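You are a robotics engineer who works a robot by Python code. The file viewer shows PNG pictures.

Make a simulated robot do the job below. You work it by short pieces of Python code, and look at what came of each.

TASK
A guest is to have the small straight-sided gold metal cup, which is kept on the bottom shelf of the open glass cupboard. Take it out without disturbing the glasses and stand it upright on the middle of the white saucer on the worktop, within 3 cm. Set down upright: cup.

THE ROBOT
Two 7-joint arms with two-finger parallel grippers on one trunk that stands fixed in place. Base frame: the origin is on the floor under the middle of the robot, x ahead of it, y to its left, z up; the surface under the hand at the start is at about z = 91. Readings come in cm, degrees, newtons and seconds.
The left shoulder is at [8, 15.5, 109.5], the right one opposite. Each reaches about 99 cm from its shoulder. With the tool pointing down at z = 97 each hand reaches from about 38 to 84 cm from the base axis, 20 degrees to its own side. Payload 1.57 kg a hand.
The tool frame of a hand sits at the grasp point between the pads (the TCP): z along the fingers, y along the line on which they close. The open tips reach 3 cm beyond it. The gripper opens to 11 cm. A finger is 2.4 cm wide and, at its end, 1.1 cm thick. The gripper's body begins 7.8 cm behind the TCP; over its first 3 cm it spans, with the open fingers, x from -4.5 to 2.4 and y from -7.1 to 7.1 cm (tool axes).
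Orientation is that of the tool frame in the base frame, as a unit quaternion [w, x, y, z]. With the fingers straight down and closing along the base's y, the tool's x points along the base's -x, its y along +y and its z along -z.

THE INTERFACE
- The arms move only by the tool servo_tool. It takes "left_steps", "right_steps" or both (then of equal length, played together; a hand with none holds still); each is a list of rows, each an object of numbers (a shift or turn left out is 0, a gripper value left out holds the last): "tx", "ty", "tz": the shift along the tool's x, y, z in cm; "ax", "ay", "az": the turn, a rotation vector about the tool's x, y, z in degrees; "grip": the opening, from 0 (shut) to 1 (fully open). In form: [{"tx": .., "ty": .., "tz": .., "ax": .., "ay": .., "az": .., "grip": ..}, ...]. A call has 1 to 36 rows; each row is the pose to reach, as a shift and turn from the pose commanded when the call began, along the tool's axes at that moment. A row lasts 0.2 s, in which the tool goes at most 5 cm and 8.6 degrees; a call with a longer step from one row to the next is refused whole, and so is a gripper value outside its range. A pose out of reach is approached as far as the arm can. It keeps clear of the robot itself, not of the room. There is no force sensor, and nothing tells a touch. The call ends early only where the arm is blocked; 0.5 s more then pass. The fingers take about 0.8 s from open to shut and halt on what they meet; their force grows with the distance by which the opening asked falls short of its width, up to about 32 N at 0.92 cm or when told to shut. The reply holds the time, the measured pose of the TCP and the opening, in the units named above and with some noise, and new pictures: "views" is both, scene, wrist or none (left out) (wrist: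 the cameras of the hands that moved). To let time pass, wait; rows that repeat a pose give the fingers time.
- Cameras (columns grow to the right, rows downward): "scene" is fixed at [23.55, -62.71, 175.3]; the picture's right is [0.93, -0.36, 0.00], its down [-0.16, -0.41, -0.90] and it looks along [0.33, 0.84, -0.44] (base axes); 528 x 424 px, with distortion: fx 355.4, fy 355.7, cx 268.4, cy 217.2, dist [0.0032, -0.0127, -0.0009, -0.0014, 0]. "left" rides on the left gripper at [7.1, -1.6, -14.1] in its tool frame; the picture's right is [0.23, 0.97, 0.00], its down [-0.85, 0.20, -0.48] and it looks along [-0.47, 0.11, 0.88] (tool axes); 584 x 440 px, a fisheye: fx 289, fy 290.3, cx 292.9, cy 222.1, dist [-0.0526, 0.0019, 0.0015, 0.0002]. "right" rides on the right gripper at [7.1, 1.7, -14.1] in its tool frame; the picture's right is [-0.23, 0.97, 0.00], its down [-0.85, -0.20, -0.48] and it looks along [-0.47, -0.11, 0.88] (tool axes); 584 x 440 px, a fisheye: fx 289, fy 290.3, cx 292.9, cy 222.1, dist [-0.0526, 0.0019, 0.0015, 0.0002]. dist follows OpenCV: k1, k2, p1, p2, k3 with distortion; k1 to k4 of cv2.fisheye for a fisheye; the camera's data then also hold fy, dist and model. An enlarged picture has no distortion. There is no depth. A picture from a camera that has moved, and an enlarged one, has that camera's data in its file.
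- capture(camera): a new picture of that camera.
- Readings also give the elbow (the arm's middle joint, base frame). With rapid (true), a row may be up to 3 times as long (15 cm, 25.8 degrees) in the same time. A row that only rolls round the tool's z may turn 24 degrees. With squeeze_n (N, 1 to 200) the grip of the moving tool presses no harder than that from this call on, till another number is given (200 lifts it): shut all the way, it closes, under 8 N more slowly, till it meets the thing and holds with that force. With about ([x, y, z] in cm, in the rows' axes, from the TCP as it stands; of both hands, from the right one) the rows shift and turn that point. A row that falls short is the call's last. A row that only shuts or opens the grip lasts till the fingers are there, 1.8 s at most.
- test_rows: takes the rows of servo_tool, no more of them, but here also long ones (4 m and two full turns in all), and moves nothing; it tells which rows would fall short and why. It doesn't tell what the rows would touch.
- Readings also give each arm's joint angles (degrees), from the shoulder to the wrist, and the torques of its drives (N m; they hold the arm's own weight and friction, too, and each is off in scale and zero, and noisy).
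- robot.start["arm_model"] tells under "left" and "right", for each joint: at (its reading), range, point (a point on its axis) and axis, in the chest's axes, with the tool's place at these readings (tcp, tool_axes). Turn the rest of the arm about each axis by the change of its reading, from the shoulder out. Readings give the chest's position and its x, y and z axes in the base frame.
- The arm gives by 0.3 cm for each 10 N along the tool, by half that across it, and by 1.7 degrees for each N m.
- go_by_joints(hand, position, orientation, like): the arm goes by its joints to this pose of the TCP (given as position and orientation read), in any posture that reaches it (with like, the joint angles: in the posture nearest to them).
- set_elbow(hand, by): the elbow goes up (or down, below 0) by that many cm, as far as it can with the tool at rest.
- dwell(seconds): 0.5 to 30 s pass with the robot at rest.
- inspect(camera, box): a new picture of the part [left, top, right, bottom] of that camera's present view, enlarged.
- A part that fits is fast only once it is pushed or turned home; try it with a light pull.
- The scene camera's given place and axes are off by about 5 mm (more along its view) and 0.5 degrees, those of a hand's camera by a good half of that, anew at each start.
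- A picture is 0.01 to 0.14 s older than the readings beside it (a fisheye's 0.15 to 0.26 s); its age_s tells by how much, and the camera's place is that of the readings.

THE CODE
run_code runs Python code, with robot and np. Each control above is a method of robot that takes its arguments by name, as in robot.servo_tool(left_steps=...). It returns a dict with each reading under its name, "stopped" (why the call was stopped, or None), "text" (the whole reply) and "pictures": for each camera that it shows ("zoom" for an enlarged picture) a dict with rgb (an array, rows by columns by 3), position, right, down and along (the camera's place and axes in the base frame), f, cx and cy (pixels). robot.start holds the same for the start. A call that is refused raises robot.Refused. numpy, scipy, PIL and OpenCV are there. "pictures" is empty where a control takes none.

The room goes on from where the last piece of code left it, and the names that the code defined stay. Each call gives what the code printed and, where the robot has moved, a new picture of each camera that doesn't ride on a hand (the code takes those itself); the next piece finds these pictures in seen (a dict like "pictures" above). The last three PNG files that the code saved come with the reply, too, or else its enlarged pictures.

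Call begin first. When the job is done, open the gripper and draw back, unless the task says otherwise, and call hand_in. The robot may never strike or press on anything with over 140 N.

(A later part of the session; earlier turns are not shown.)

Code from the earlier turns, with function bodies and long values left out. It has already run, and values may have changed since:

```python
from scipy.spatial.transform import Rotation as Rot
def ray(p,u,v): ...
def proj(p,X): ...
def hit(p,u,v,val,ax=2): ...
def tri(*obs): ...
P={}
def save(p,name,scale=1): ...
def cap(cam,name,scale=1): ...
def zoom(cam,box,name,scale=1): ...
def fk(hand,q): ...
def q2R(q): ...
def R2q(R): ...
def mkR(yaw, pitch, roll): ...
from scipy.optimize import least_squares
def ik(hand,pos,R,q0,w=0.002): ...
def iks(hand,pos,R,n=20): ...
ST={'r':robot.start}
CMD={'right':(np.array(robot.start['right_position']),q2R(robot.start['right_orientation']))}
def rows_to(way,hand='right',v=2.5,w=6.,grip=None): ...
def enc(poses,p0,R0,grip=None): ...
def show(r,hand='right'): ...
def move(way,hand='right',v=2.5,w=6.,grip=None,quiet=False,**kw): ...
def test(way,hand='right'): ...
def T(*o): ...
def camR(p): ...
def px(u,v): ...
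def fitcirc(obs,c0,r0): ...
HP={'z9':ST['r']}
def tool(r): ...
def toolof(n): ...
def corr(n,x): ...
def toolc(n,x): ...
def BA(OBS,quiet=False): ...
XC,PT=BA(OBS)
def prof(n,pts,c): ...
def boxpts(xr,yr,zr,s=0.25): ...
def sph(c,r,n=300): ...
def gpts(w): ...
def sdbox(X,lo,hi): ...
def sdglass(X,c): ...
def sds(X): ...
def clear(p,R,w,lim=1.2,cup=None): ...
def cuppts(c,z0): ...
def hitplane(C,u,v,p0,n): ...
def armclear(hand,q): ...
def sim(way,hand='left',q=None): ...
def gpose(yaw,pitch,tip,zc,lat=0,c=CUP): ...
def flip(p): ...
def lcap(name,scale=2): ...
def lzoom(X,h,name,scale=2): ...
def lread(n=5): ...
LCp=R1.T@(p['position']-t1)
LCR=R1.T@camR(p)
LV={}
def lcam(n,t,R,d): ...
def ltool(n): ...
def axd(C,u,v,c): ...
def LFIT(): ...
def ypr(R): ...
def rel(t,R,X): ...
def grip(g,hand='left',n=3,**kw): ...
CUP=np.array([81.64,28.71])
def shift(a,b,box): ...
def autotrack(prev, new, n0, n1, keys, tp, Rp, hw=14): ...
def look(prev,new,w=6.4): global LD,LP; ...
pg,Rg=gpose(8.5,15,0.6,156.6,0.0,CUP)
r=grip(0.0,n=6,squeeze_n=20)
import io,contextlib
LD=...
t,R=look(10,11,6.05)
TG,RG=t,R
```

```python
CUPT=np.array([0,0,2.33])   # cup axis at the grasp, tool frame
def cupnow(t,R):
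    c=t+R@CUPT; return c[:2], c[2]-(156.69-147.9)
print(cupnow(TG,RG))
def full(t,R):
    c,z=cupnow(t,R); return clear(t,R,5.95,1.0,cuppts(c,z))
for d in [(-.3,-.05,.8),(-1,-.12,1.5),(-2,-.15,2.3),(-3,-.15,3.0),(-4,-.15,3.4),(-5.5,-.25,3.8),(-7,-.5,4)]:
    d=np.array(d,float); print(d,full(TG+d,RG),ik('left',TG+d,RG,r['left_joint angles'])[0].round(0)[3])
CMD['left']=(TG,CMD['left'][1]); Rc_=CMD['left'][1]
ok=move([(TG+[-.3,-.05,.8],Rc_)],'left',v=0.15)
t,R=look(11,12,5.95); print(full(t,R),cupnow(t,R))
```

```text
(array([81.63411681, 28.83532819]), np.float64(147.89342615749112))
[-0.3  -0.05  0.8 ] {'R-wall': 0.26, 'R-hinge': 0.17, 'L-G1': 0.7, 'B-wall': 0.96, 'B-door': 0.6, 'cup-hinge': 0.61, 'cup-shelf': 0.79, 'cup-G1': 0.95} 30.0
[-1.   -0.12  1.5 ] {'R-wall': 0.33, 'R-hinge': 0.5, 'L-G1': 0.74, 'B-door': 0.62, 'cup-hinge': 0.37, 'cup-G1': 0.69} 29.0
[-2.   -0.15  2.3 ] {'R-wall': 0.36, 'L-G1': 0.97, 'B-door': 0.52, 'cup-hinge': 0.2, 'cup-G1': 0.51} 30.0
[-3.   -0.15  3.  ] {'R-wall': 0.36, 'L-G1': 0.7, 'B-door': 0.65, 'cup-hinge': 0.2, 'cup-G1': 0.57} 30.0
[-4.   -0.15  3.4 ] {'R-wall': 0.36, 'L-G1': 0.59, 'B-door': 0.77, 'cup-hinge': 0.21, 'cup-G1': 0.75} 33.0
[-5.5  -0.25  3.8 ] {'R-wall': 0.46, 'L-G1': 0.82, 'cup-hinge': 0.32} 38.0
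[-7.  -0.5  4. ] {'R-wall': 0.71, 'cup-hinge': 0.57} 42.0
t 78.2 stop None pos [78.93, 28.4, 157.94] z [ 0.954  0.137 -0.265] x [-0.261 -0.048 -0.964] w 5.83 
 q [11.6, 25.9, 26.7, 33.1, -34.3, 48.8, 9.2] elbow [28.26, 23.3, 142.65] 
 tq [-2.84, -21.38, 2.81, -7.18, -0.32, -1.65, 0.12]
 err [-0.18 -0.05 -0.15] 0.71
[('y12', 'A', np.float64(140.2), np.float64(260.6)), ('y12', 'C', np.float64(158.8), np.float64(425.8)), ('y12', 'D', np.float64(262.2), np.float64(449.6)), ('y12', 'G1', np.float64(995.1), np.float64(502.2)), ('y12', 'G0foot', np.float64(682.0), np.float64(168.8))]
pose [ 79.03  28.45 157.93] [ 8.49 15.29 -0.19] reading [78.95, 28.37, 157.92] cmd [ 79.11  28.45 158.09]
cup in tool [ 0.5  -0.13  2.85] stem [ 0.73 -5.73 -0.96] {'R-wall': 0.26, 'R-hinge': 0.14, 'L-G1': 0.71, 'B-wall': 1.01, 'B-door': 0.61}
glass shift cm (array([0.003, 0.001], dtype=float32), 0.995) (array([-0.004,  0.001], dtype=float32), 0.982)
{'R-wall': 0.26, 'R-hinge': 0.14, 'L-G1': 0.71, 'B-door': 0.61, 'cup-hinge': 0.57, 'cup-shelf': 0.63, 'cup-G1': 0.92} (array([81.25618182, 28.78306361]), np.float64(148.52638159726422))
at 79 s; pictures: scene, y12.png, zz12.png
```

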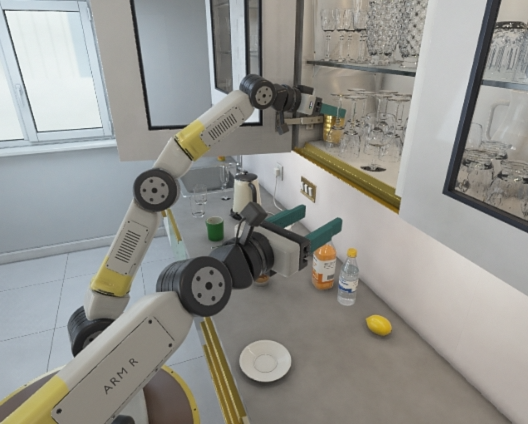

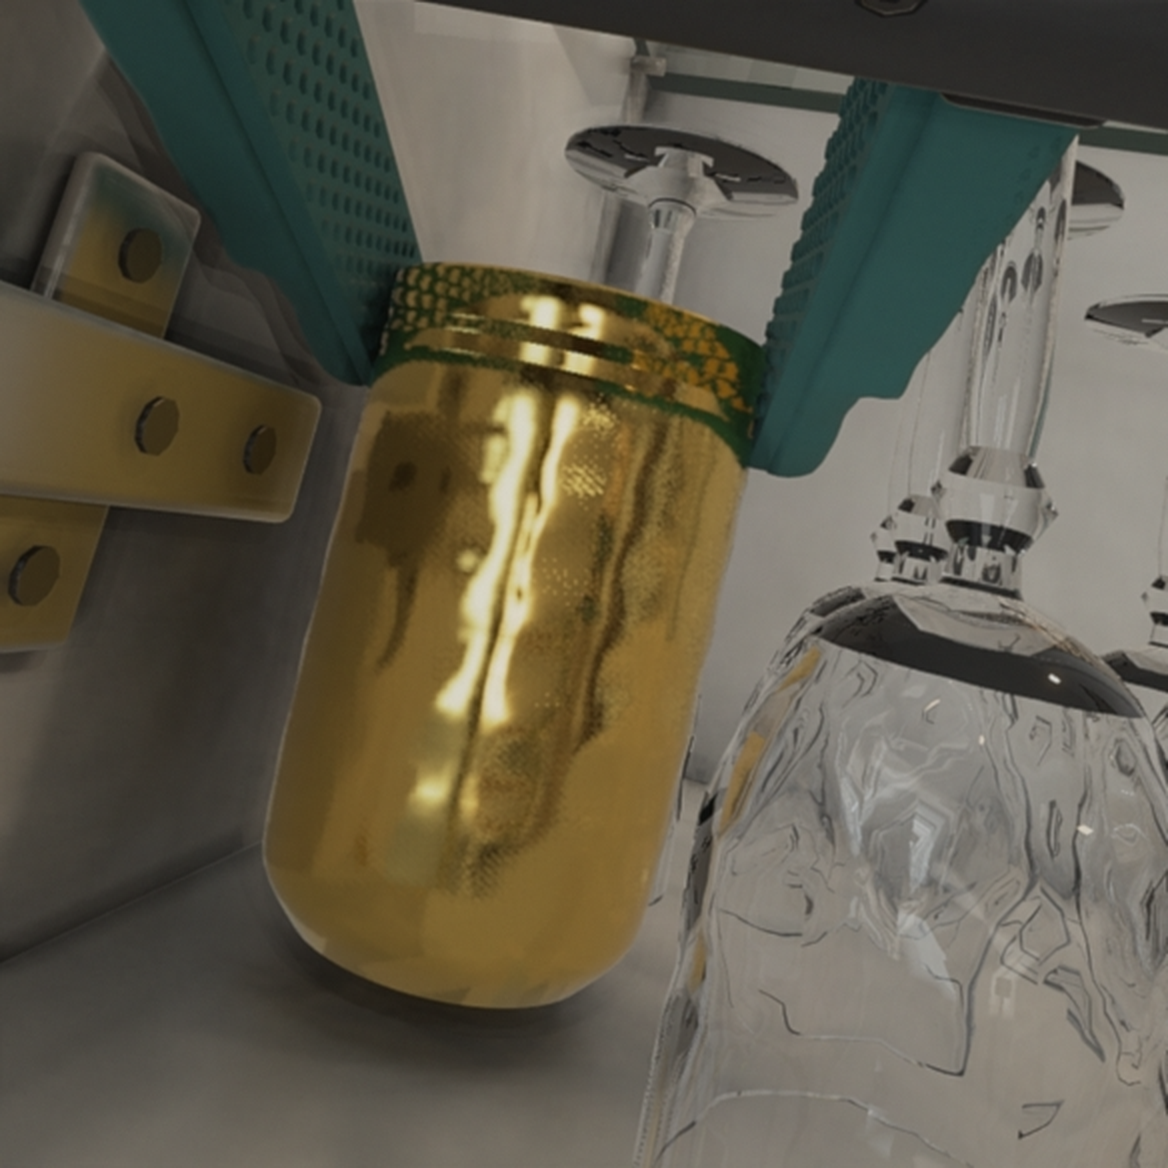

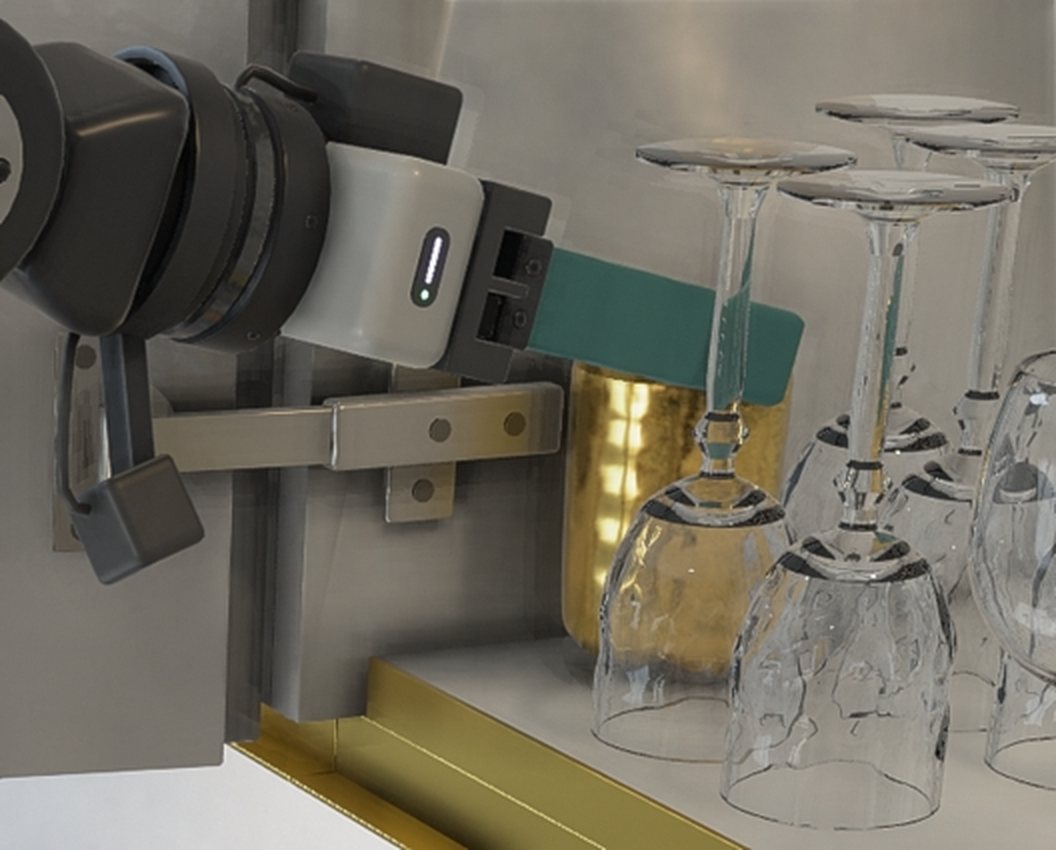

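```python
C=lcam('y12',t,R,LD); c,z=cupnow(t,R)
print('cup outline',[np.round(axd(C,u,v,c),2).tolist() for u,v in [(335,530),(722,580),(264,845),(648,905)]])
CMD['left']=(t,CMD['left'][1])
ok=move([(TG+[-1,-.1,1.5],Rc_),(TG+[-1.7,-.12,2.15],Rc_)],'left',v=0.2)
t,R=look(12,13,5.95); print(full(t,R),cupnow(t,R))
```

```text
cup outline [[3.02, 153.69], [2.85, 154.15], [2.9, 149.33], [2.61, 149.6]]
t 81.2 stop None pos [77.74, 28.25, 159.43] z [ 0.954  0.137 -0.265] x [-0.261 -0.048 -0.964] w 5.83 
 q [10.4, 26.0, 26.8, 29.4, -34.2, 52.1, 7.8] elbow [28.22, 22.62, 142.62] 
 tq [-2.93, -20.09, 2.86, -7.18, -0.23, -1.64, 0.03]
 err [ 0.03 -0.13 -0.01] 0.71
[('y13', 'A', np.float64(204.6), np.float64(269.3)), ('y13', 'C', np.float64(223.1), np.float64(420.5)), ('y13', 'D', np.float64(308.9), np.float64(416.5)), ('y13', 'G0foot', np.float64(682.4), np.float64(128.2))]
pose [ 77.52  28.25 159.58] [ 8.35 15.23 -0.59] reading [77.76, 28.24, 159.39] cmd [ 77.71  28.38 159.44]
cup in tool [ 1.7  -0.12  4.76] stem [ 1.96 -5.73  0.96] {'R-wall': 0.46, 'R-hinge': 1.13, 'L-G1': 0.83, 'B-door': 0.6}
glass shift cm (array([0.006, 0.001], dtype=float32), 0.977) (array([0.004, 0.   ], dtype=float32), 0.908)
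{'R-wall': 0.46, 'L-G1': 0.83, 'B-door': 0.6, 'cup-hinge': 0.31, 'cup-G1': 0.41} (array([79.74523003, 28.57384444]), np.float64(150.18102707362914))
at 82 s; pictures: scene, y13.png, zz13.png
```

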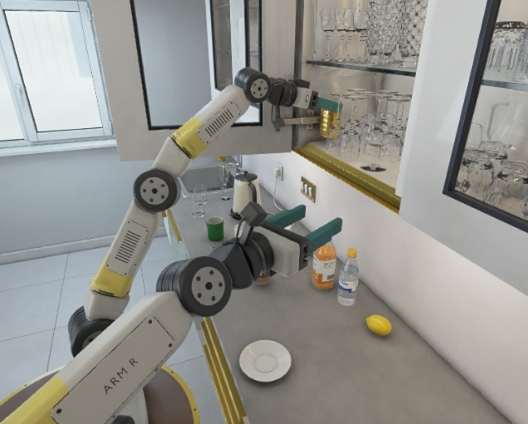

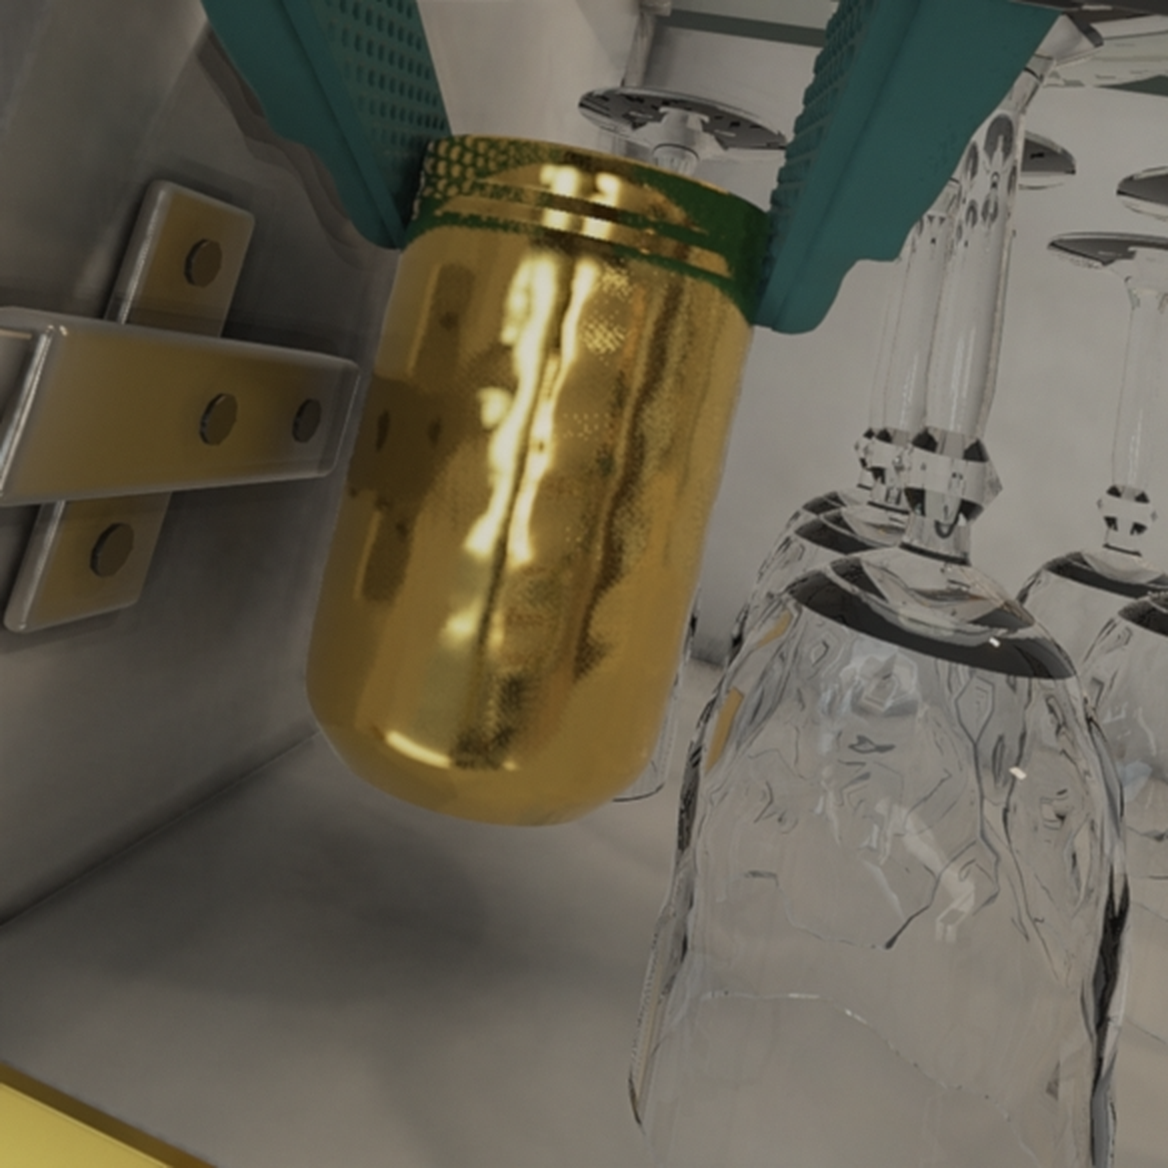

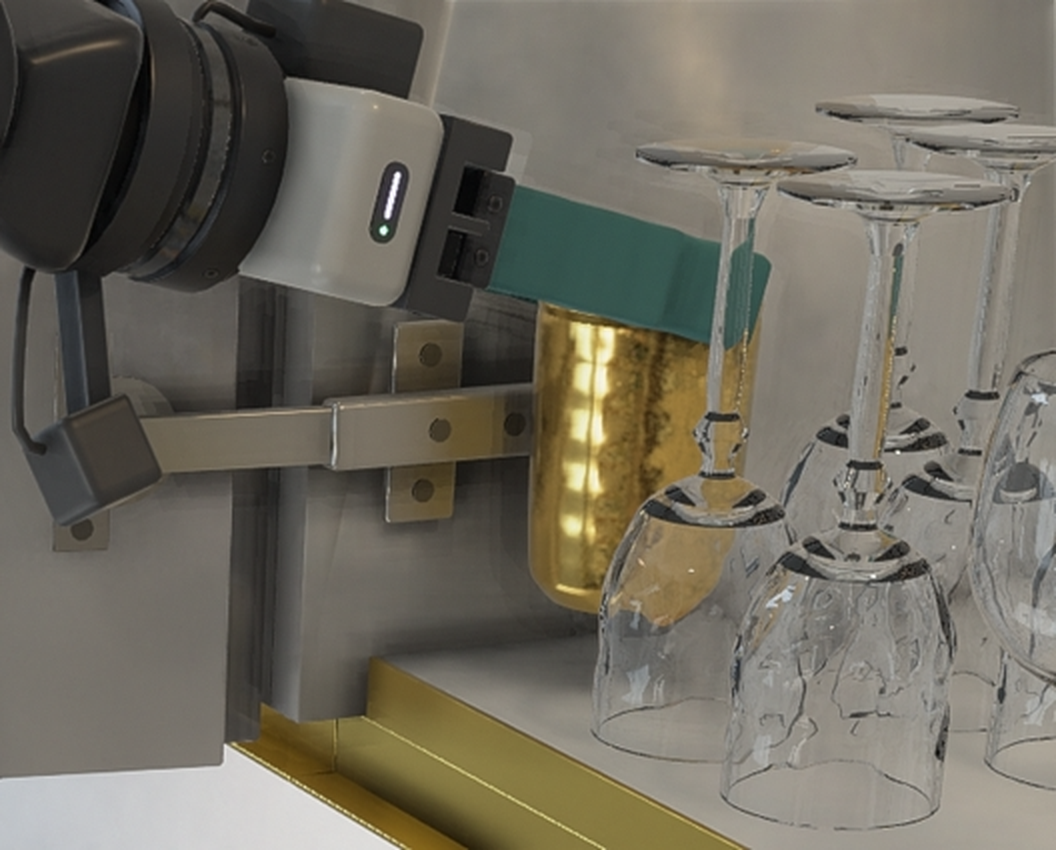

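```python
ok=move([(TG+[-2.8,-.1,2.85],Rc_),(TG+[-4.0,-.12,3.2],Rc_)],'left',v=0.2)
r=robot.dwell(seconds=0.6)
lzoom([77,28,157],130,'y14'); zoom('scene',[270,80,370,160],'zz14',2)
print('glass shift cm',shift('zz6','zz14',(625,130,780,200)),shift('zz6','zz14',(585,690,720,775)))
t=np.array(r['left_position']); print(full(t+[-.05,.08,.1],RG))
```

```text
t 84.9 stop None pos [75.46, 28.1, 160.58] z [ 0.954  0.137 -0.265] x [-0.261 -0.048 -0.964] w 5.83 
 q [12.1, 22.0, 27.0, 33.9, -32.8, 51.8, 8.5] elbow [25.84, 23.18, 143.68] 
 tq [-2.5, -18.78, 2.98, -7.47, -0.23, -1.6, 0.02]
 err [ 0.05 -0.28  0.09] 0.71
glass shift cm (array([ 0.011, -0.003], dtype=float32), 0.93) (array([ 0.014, -0.005], dtype=float32), 0.759)
{'R-wall': 0.53, 'L-G1': 0.58, 'B-door': 0.94, 'cup-hinge': 0.38, 'cup-G1': 0.58}
at 85 s; pictures: scene, y14.png, zz14.png
```

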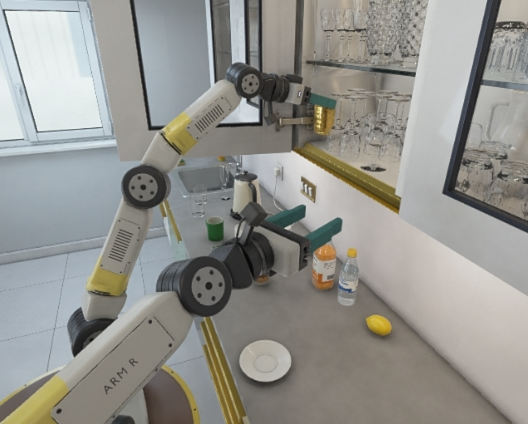

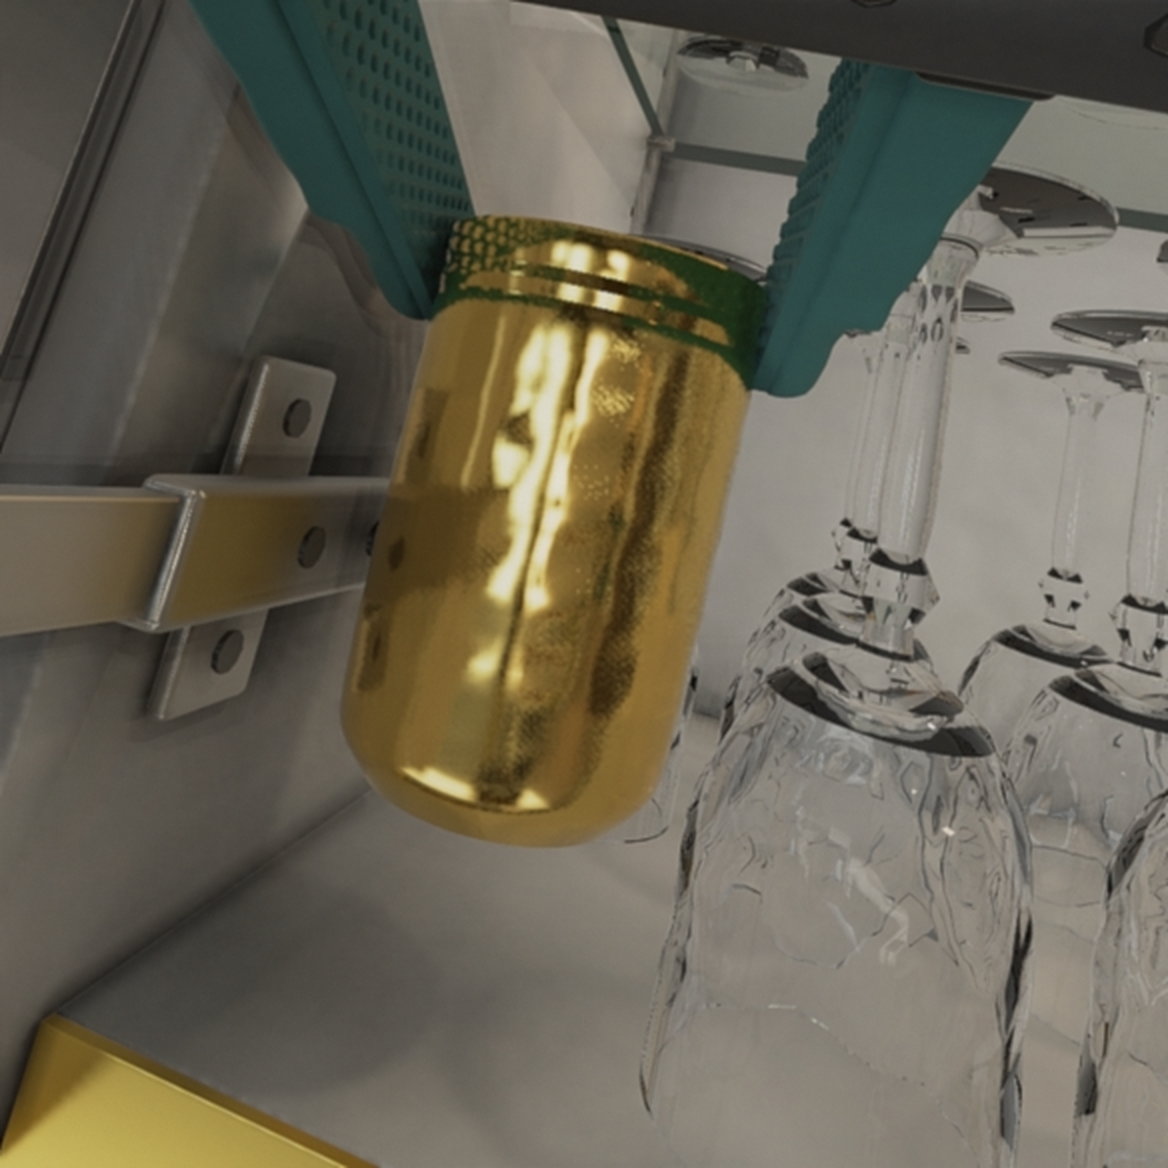

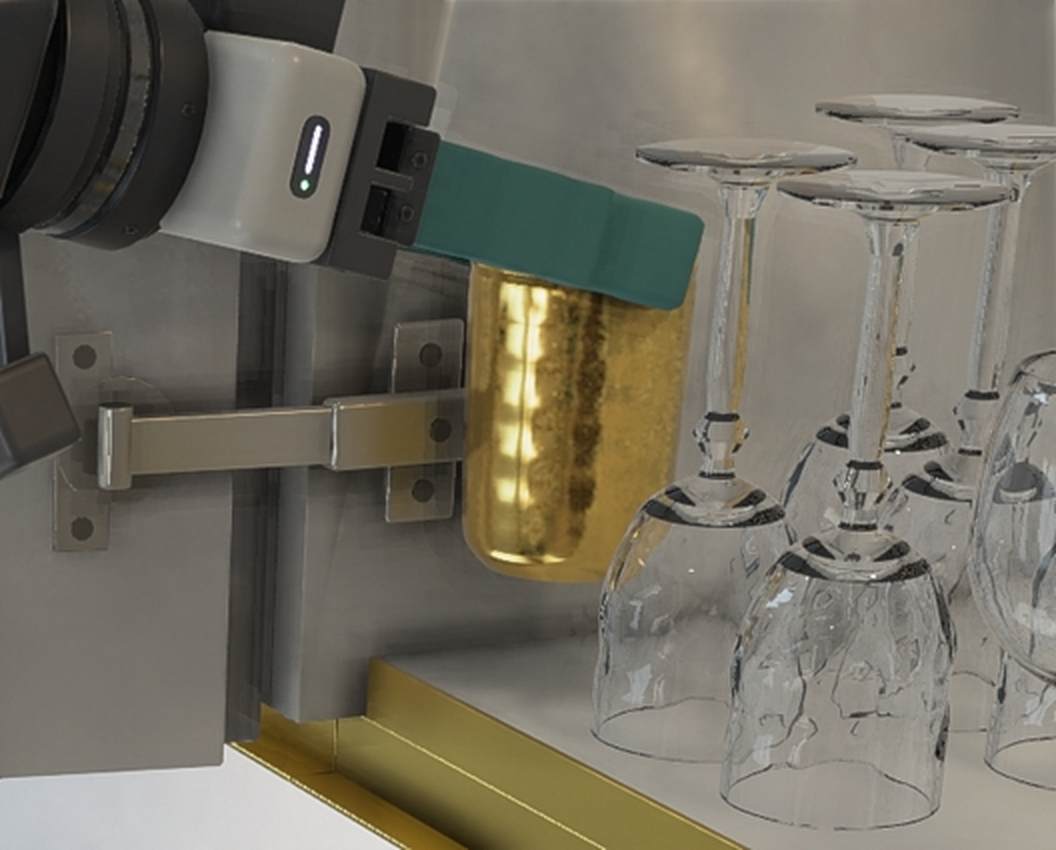

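```python
wo=[(TG+d,Rc_) for d in ([-5.5,-.15,3.3],[-7,-.35,3.3],[-9,-.8,3.3],[-12,-2.5,3.3])]
for p,_ in wo: print(full(p,RG))
ok=move(wo,'left',v=0.4)
ok=ok and move([(TG+[-19,-8,3.3],Rc_)],'left',v=1.0)
zoom('scene',[270,80,370,160],'zz15',2)
print('glass shift cm',shift('zz6','zz15',(625,130,780,200)),shift('zz6','zz15',(585,690,720,775)))
LCR0=LCR*np.array([-1,-1,1])
def lraw(n):
    p=dict(P[n]); R=camR(p)@LCR0.T; t=p['position']-R@LCp; Rc=R@LCR
    p['position']=t+R@LCp+Rc@LD[:3]; p['right'],p['down'],p['along']=((Rc@Rot.from_rotvec(np.radians(LD[3:6])).as_matrix())*np.array([-1,-1,1])).T
    return p
def fitc(obs,C,c0,r0):
    th=np.linspace(0,2*np.pi,1441)
    def f(x):
        cir=np.c_[x[0]+x[3]*np.cos(th),x[1]+x[3]*np.sin(th),np.full_like(th,x[2])]; res=[]
        for n,u,v in obs:
            o,d=ray(C[n],*px(u,v)); res.append(np.linalg.norm(np.cross(cir-o,d),axis=1).min())
        return res
    s=least_squares(f,np.r_[c0,r0]); return s.x.round(2),np.round(s.fun,2)
CC={'l1':lraw('l1'),'l2':lraw('l2'),'zs':corr('zs',XC),'r0':corr('r0',XC)}
outer=[('l2',434,165),('l2',696,167),('l2',563,51),('l2',565,283),('l1',511,465),('l1',370,336),('l1',460,546),('l1',290,385),('zs',219,440),('zs',844,430),('zs',530,180),('zs',532,686),('r0',720,204),('r0',860,205),('r0',790,133),('r0',790,278)]
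ring=[('l2',508,165),('l2',620,166),('l2',564,116),('l2',564,216),('l1',444,452),('l1',405,489),('zs',396,458),('zs',666,458),('zs',530,350),('zs',532,569)]
print(fitc(outer,CC,[50.5,5.5,92.5],7)); print(fitc(ring,CC,[50.5,5.5,91.7],3))
print('left only',fitc([o for o in outer if o[0][0]=='l'],CC,[50.5,5.5,92.5],7))
```

```text
{'R-wall': 0.36, 'R-door': 0.94, 'B-door': 0.97, 'cup-hinge': 0.21}
{'R-wall': 0.56, 'R-door': 0.92, 'cup-hinge': 0.41}
{'cup-hinge': 0.85}
{}
t 90.3 stop None pos [67.19, 25.95, 160.5] z [ 0.954  0.137 -0.265] x [-0.261 -0.048 -0.964] w 5.83 
 q [19.8, 4.3, 26.4, 59.4, -25.4, 43.3, 12.5] elbow [14.74, 22.31, 147.57] 
 tq [-1.85, -13.84, 2.66, -8.29, -0.24, -1.62, 0.08]
 err [-0.22 -0.05 -0.09] 0.71
t 92.6 stop None pos [60.41, 20.35, 160.77] z [ 0.954  0.137 -0.265] x [-0.261 -0.048 -0.964] w 5.83 
 q [18.3, -6.9, 27.2, 71.6, -26.6, 43.2, 19.3] elbow [7.4, 19.71, 148.55] 
 tq [-1.33, -8.95, 1.82, -8.61, -0.41, -1.67, 0.03]
 err [ 0.   -0.15  0.18] 0.71
glass shift cm (array([-0.01 , -0.007], dtype=float32), 0.946) (array([ 0.037, -0.001], dtype=float32), 0.679)
(array([50.36,  5.41, 93.25,  7.48]), array([0.22, 0.15, 0.01, 0.25, 0.05, 0.45, 0.45, 0.05, 0.27, 0.12, 0.43,
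       0.42, 0.27, 0.05, 0.22, 0.31]))
(array([50.29,  5.56, 92.02,  3.18]), array([0.09, 0.05, 0.14, 0.03, 0.06, 0.62, 0.22, 0.36, 0.33, 0.22]))
left only (array([50.27,  5.42, 92.62,  7.52]), array([0.06, 0.15, 0.19, 0.11, 0.09, 0.14, 0.13, 0.07]))
at 93 s; pictures: scene, zz15.png
```

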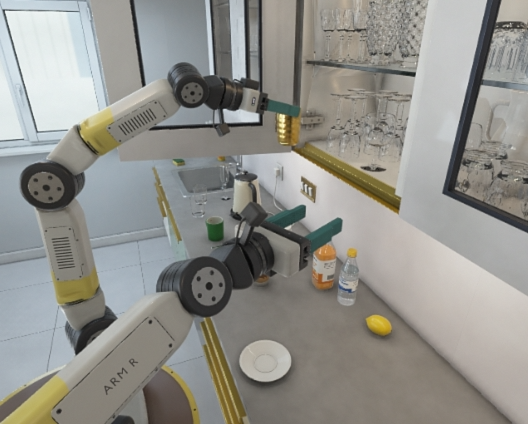

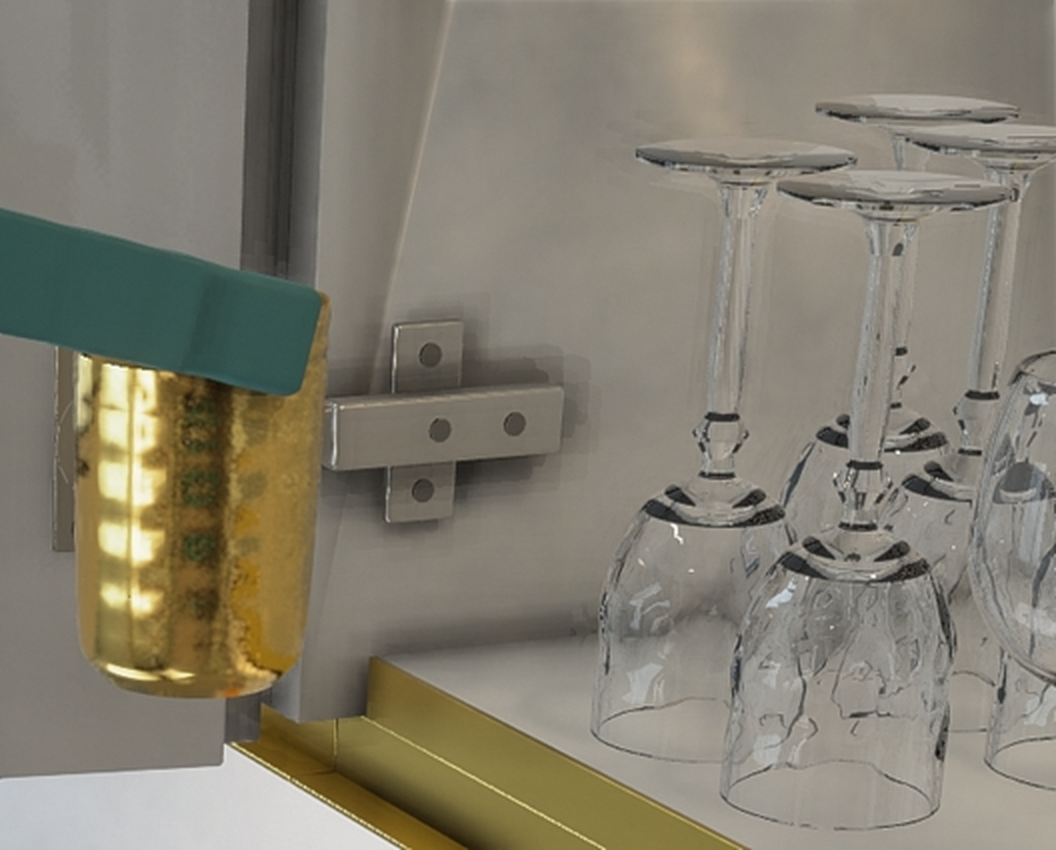

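```python
SAU=np.array([50.3,5.5])
def Rz(a): return Rot.from_rotvec([0,0,np.radians(a)]).as_matrix()
def Rh(yaw): return Rz(yaw-8.5)@Rc_
def place(yaw,zb,c=SAU):
    R=Rh(yaw); return np.r_[c,zb+8.79]-R@CUPT,R
wayP=[([58,13,148],Rh(0)),([58,10,130],Rh(-15)),([56,9,120],Rh(-40)),place(-60,101),place(-60,96)]
sim(wayP+[place(-60,91.7)]); test(wayP+[place(-60,91.5)],'left')
print('paper cup',hit(lraw('l2'),*px(950,435),91).round(1),hit(lraw('l2'),*px(983,520),101).round(1),'sponge',hit(lraw('l2'),*px(1090,420),93).round(1))
```

```text
[ 60.  18. 156.] [ 18. -11.  26.  84. -25.  34.  20.] 0.0 elb [  4.  19. 149.] wr [ 36.  16. 163.] door 16.5
[ 59.  16. 152.] [ 17. -15.  25.  94. -24.  27.  21.] 0.0 elb [  2.  18. 148.] wr [ 35.  14. 158.] door 19.1
[ 58.  13. 148.] [ 17. -17.  26. 103. -24.  20.  23.] 0.0 elb [  0.  18. 148.] wr [ 35.  13. 154.] door 21.7
[ 58.  12. 142.] [ 10. -18.  19. 114. -23.  10.  20.] 0.0 elb [ -0.  19. 148.] wr [ 35.  14. 148.] door 22.9
[ 58.  11. 136.] [  3. -16.  11. 123. -25.  -1.  18.] 0.0 elb [  1.  21. 148.] wr [ 35.  15. 142.] door 21.9
[ 58.  10. 130.] [ -2. -13.   5. 130. -31. -12.  20.] 0.0 elb [  3.  21. 148.] wr [ 35.  16. 136.] door 20.6
[ 57.  10. 125.] [ -2.  -9.  -4. 135. -63. -29.  41.] 0.0 elb [  6.  22. 148.] wr [ 36.  20. 131.] door 18.1
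[ 56.   9. 120.] [  2.  -1.  -9. 135. -76. -46.  41.] 0.0 elb [ 11.  22. 148.] wr [ 38.  24. 126.] door 16.0
[ 53.   8. 115.] [  5.   4. -11. 139. -84. -58.  34.] 0.0 elb [ 14.  23. 148.] wr [ 37.  26. 121.] door 15.0
[ 49.   7. 110.] [  9.  11. -13. 140. -91. -67.  26.] 0.0 elb [ 19.  24. 146.] wr [ 37.  28. 117.] door 14.3
[ 49.   7. 105.] [ 10.  20. -13. 141. -88. -70.  16.] 0.0 elb [ 24.  25. 144.] wr [ 37.  28. 112.] door 13.9
[ 49.   7. 101.] [ 12.  28. -13. 141. -85. -72.   8.] 0.0 elb [ 29.  26. 141.] wr [ 37.  28. 107.] door 13.2
every row is in reach
paper cup [63.6 43.9 91. ] [ 63.4  43.2 101. ] sponge [55.1 59.1 93. ]
at 93 s; pictures: scene
```

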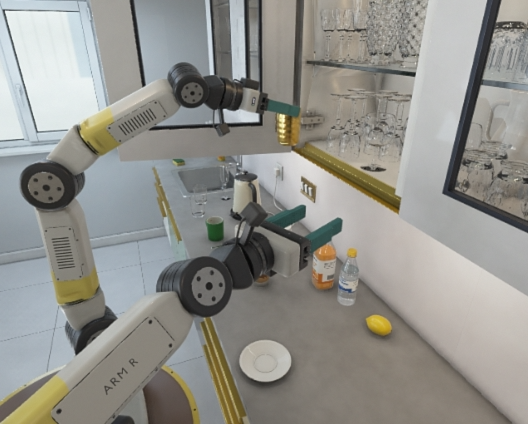

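```python
for w_ in wayP[:3]:
    ok=move([w_],'left',v=1.5,w=3); print('door',armclear('left',ST['r']['left_joint angles']))
    if not ok: break
wayQ=[place(-68,101),place(-68,95)]
sim(wayQ+[place(-68,91.7)])
```

```text
t 95.0 stop None pos [57.9, 12.51, 148.32] z [ 0.966 -0.002 -0.258] x [-0.258 -0.007 -0.966] w 5.83 
 q [18.6, -18.3, 27.4, 103.0, -21.1, 20.8, 21.4] elbow [-0.36, 16.98, 148.02] 
 tq [-0.44, -4.74, 0.7, -10.22, -0.25, -1.55, 0.03]
 err [-0.1  -0.49  0.32] 0.42
door 22.1
t 98.0 stop None pos [58.01, 9.39, 130.34] z [ 0.933 -0.251 -0.258] x [-0.251  0.06  -0.966] w 5.83 
 q [-7.2, -13.4, 1.1, 130.4, -23.0, -10.7, 12.9] elbow [2.73, 22.25, 147.83] 
 tq [0.03, -5.95, 2.61, -10.05, 0.07, -1.59, -0.04]
 err [ 0.01 -0.61  0.34] 0.41
door 20.3
t 100.4 stop None pos [55.91, 8.46, 120.27] z [ 0.739 -0.624 -0.255] x [-0.201  0.158 -0.967] w 5.83 
 q [-25.4, -2.4, -35.1, 135.8, -75.8, -44.9, 40.6] elbow [10.31, 23.0, 148.13] 
 tq [-1.01, -6.63, 2.63, -8.06, 0.7, -1.28, 0.07]
 err [-0.09 -0.54  0.27] 0.51
door 15.7
[ 53.   8. 115.] [-18.   7. -38. 136. -88. -65.  36.] 0.0 elb [ 16.  21. 148.] wr [ 39.  27. 121.] door 15.5
[ 49.   8. 110.] [-12.  18. -37. 134. -97. -79.  28.] 0.0 elb [ 23.  20. 146.] wr [ 41.  29. 117.] door 15.9
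[ 49.   8. 104.] [ -8.  28. -35. 135. -94. -83.  18.] 0.0 elb [ 29.  20. 142.] wr [ 41.  29. 111.] door 17.6
[ 49.   8. 101.] [ -6.  33. -34. 135. -92. -85.  12.] 0.0 elb [ 32.  20. 140.] wr [ 41.  29. 107.] door 18.4
at 100 s; pictures: scene
```

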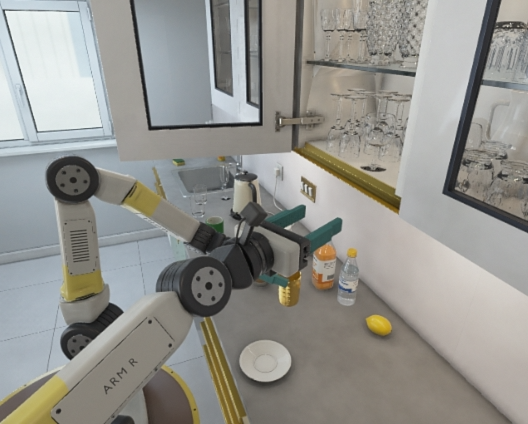

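```python
r=ST['r']; CMD['left']=(np.array(r['left_position']),CMD['left'][1])
for w_ in wayQ:
    ok=move([w_],'left',v=1.0,w=3); print('door',armclear('left',ST['r']['left_joint angles']))
    if not ok: break
r=robot.dwell(seconds=0.6); HP['l16']=r; print(ypr(q2R(r['left_orientation'])))
lcap('l16'); lzoom([*SAU,96],125,'y16'); zoom('scene',[220,295,320,395],'zz16',2)
```

```text
t 103.8 stop None pos [49.49, 7.49, 110.31] z [ 0.361 -0.898 -0.252] x [-0.099  0.231 -0.968] w 5.83 
 q [-16.2, 18.8, -42.2, 134.7, -96.3, -81.6, 27.7] elbow [23.37, 19.68, 145.44] 
 tq [-2.05, -12.37, 0.62, -5.24, 0.71, -1.49, 0.03]
 err [ 0.03 -0.1  -0.08] 0.54
door 16.6
t 105.4 stop None pos [49.52, 7.5, 104.37] z [ 0.364 -0.896 -0.253] x [-0.101  0.232 -0.967] w 5.83 
 q [-11.3, 28.9, -39.1, 135.8, -92.6, -85.4, 17.3] elbow [29.63, 19.07, 142.35] 
 tq [-2.45, -15.89, -0.2, -4.07, 0.28, -1.56, 0.1]
 err [ 0.06 -0.09 -0.02] 0.53
door 18.6
[-67.77  14.62  -0.23]
Traceback (most recent call last):
  File "code43", line 7, in <module>
    lcap('l16'); lzoom([*SAU,96],125,'y16'); zoom('scene',[220,295,320,395],'zz16',2)
                 ~~~~~^^^^^^^^^^^^^^^^^^^^^
  File "code24", line 15, in lzoom
    p=flip(robot.inspect(camera='left',box=[int(c[0]-h),int(c[1]-h),int(c[0]+h),int(c[1]+h)])['pictures']['zoom']); save(p,name,scale); return p
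           ~~~~~~~~~~~~~^^^^^^^^^^^^^^^^^^^^^^^^^^^^^^^^^^^^^^^^^^^^^^^^^^^^^^^^^^^^^^^^^^^^^
Refused: -48 is not a number from 0 to 440
at 106 s; pictures: scene, l16.png
```

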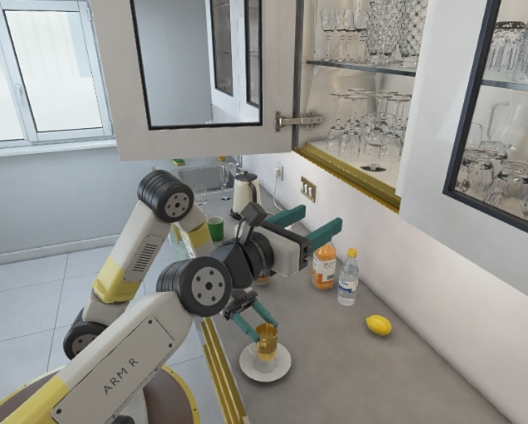

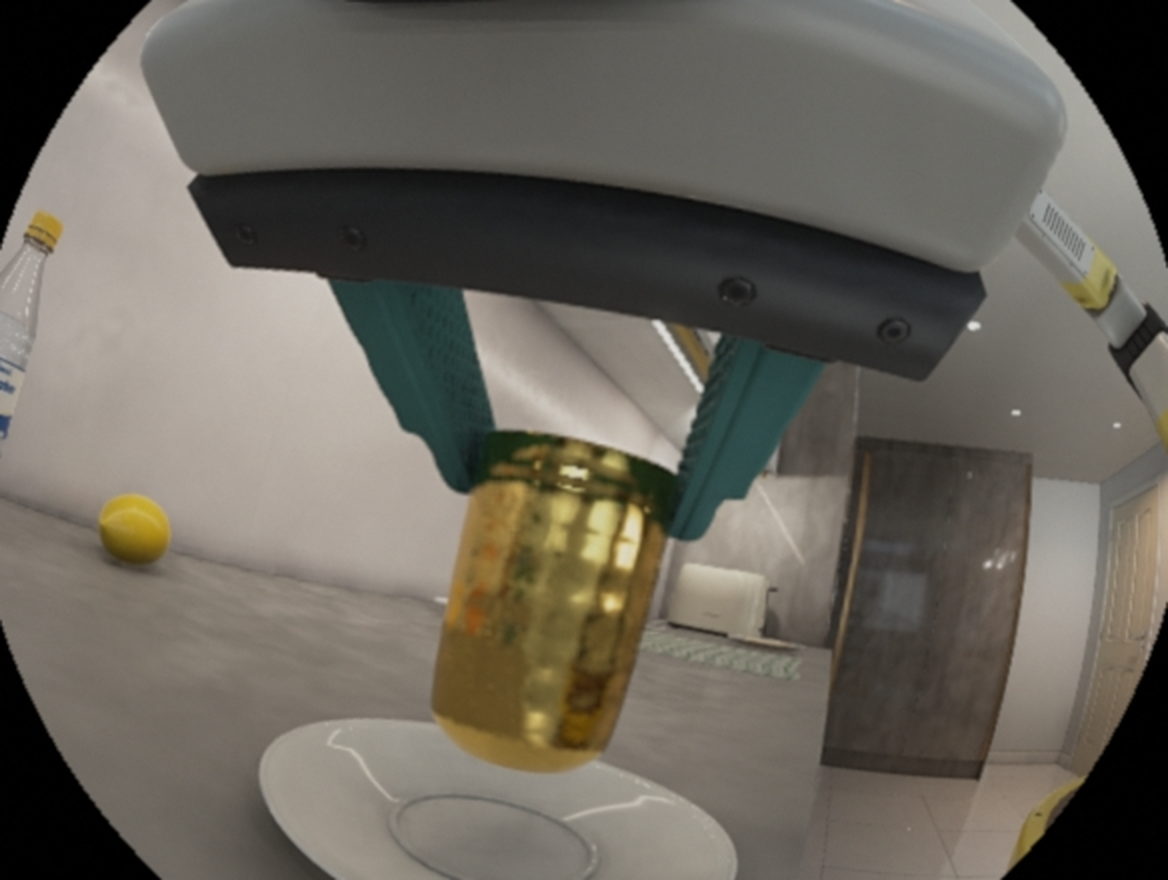

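```python
def lz(name,box=(200,0,420,220)):
    p=flip(robot.inspect(camera='left',box=list(box))['pictures']['zoom']); save(p,name,2); return p
lz('y16',(200,0,440,240)); zoom('scene',[220,300,310,390],'zz16',2)
```

```text
at 106 s; pictures: y16.png, zz16.png
```

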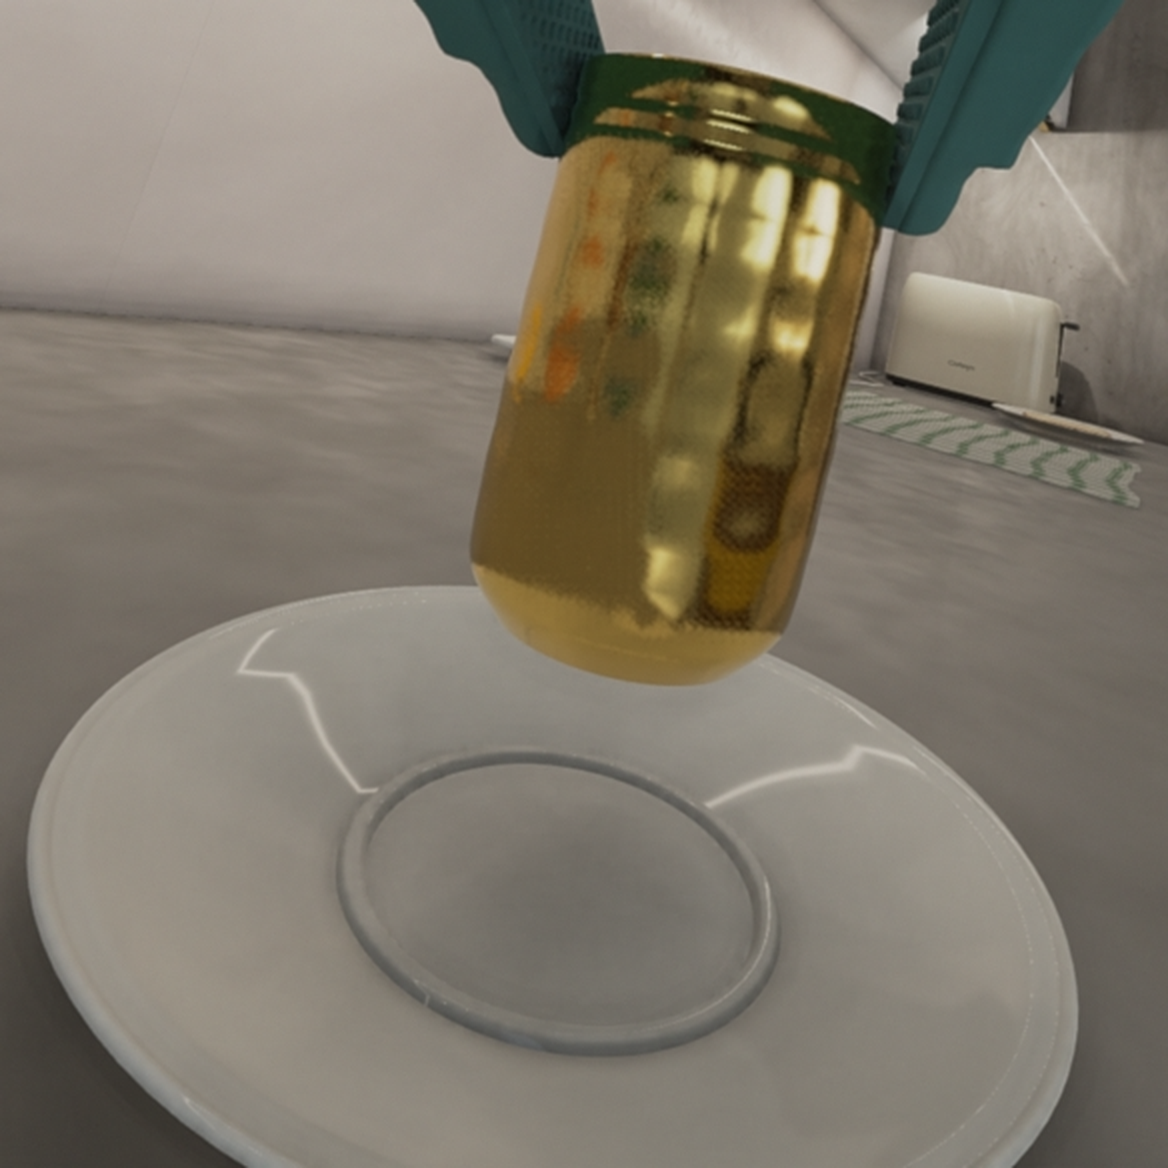

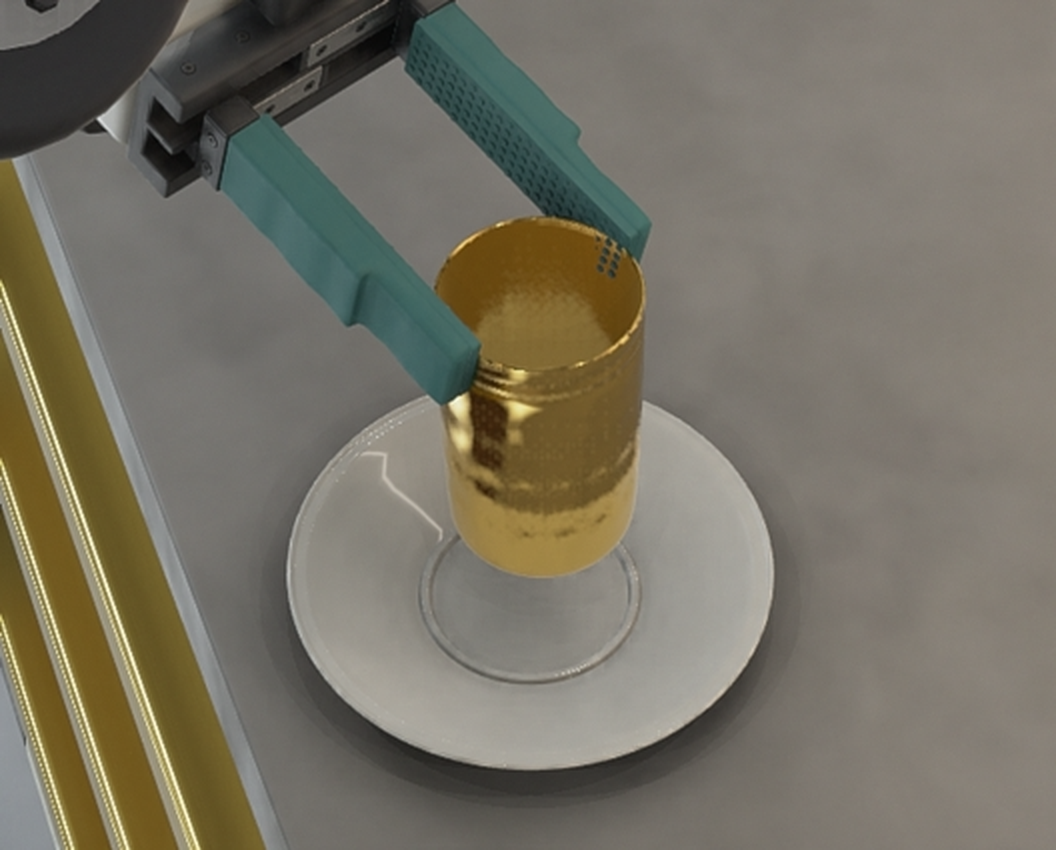

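```python
t,R=ltool('y16'); CC['y16']=lcam('y16',t,R,LD); CC['zz16']=corr('zz16',XC)
ring16=[('y16',352,870),('y16',768,925),('y16',520,752),('y16',620,1034),('y16',430,986),('y16',380,797),('y16',700,803),('y16',720,1003)]
out16=[('y16',28,860),('y16',1078,1005),('y16',430,586),('y16',200,634),('y16',950,780),('y16',120,1062)]
print('ring',fitc([o for o in ring if o[0][0]=='l']+ring16,CC,[50.3,5.5,91.8],3.15))
print('outer',fitc([o for o in outer if o[0][0]=='l']+out16,CC,[50.3,5.5,92.8],7.5))
c,z=cupnow(t,R); print('cup model',c.round(2),round(z,2))
print('cup outline',[np.round(axd(CC['y16'],u,v,c),2).tolist() for u,v in [(545,215),(868,275),(478,510),(800,590)]])
S=CC['zz16']
for zz in (91.6,91.9): print('ring by scene',hit(S,*px(530,593),zz).round(2))
print('rim by scene',hit(S,*px(540,294),z+9.14).round(2))
print('cup outline scene',[np.round(axd(S,u,v,c),2).tolist() for u,v in [(434,295),(646,295),(450,490),(637,490)]])
print('cup bottom front',hit(CC['y16'],*px(660,685),z).round(2))
```

```text
ring (array([50.22,  5.53, 91.91,  3.18]), array([0.08, 0.06, 0.04, 0.08, 0.04, 0.51, 0.11, 0.11, 0.07, 0.04, 0.02,
       0.18, 0.06, 0.07]))
outer (array([50.21,  5.46, 93.06,  7.44]), array([0.07, 0.13, 0.11, 0.01, 0.01, 0.3 , 0.25, 0.08, 0.03, 0.2 , 0.23,
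       0.19, 0.19, 0.04]))
cup model [50.29  5.25] 95.21
cup outline [[3.05, 101.5], [2.85, 101.67], [2.9, 96.61], [2.64, 96.46]]
ring by scene [50.8  6.1 91.6]
ring by scene [50.7   5.85 91.9 ]
rim by scene [ 50.82   5.44 104.35]
cup outline scene [[2.64, 104.76], [3.47, 104.83], [2.24, 97.06], [3.34, 97.14]]
cup bottom front [48.88  6.62 95.21]
at 106 s; pictures: none, as the robot has not moved
```

```python
p0,R0=CMD['left']; R1=R0@Rot.from_rotvec([0,np.radians(0.5),0]).as_matrix(); print(ypr(R0),ypr(R1))
ok=move([(p0+[-.25,.3,-2.5],R1)],'left',v=0.4)
r=robot.dwell(seconds=0.6); print(ypr(q2R(r['left_orientation'])))
lz('y17',(200,0,440,240)); zoom('scene',[220,300,310,390],'zz17',2)
```

```text
[-68.  15.   0.] [-68.   15.5   0. ]
t 107.8 stop None pos [49.25, 7.74, 101.94] z [ 0.36  -0.898 -0.253] x [-0.101  0.232 -0.967] w 5.83 
 q [-9.9, 33.4, -39.1, 135.7, -91.9, -87.6, 13.4] elbow [31.92, 18.98, 140.45] 
 tq [-2.0, -16.1, -0.04, -3.48, 0.28, -1.77, 0.01]
 err [ 0.04 -0.15  0.05] 0.93
[-68.25  14.76  -0.38]
at 108 s; pictures: scene, y17.png, zz17.png
```

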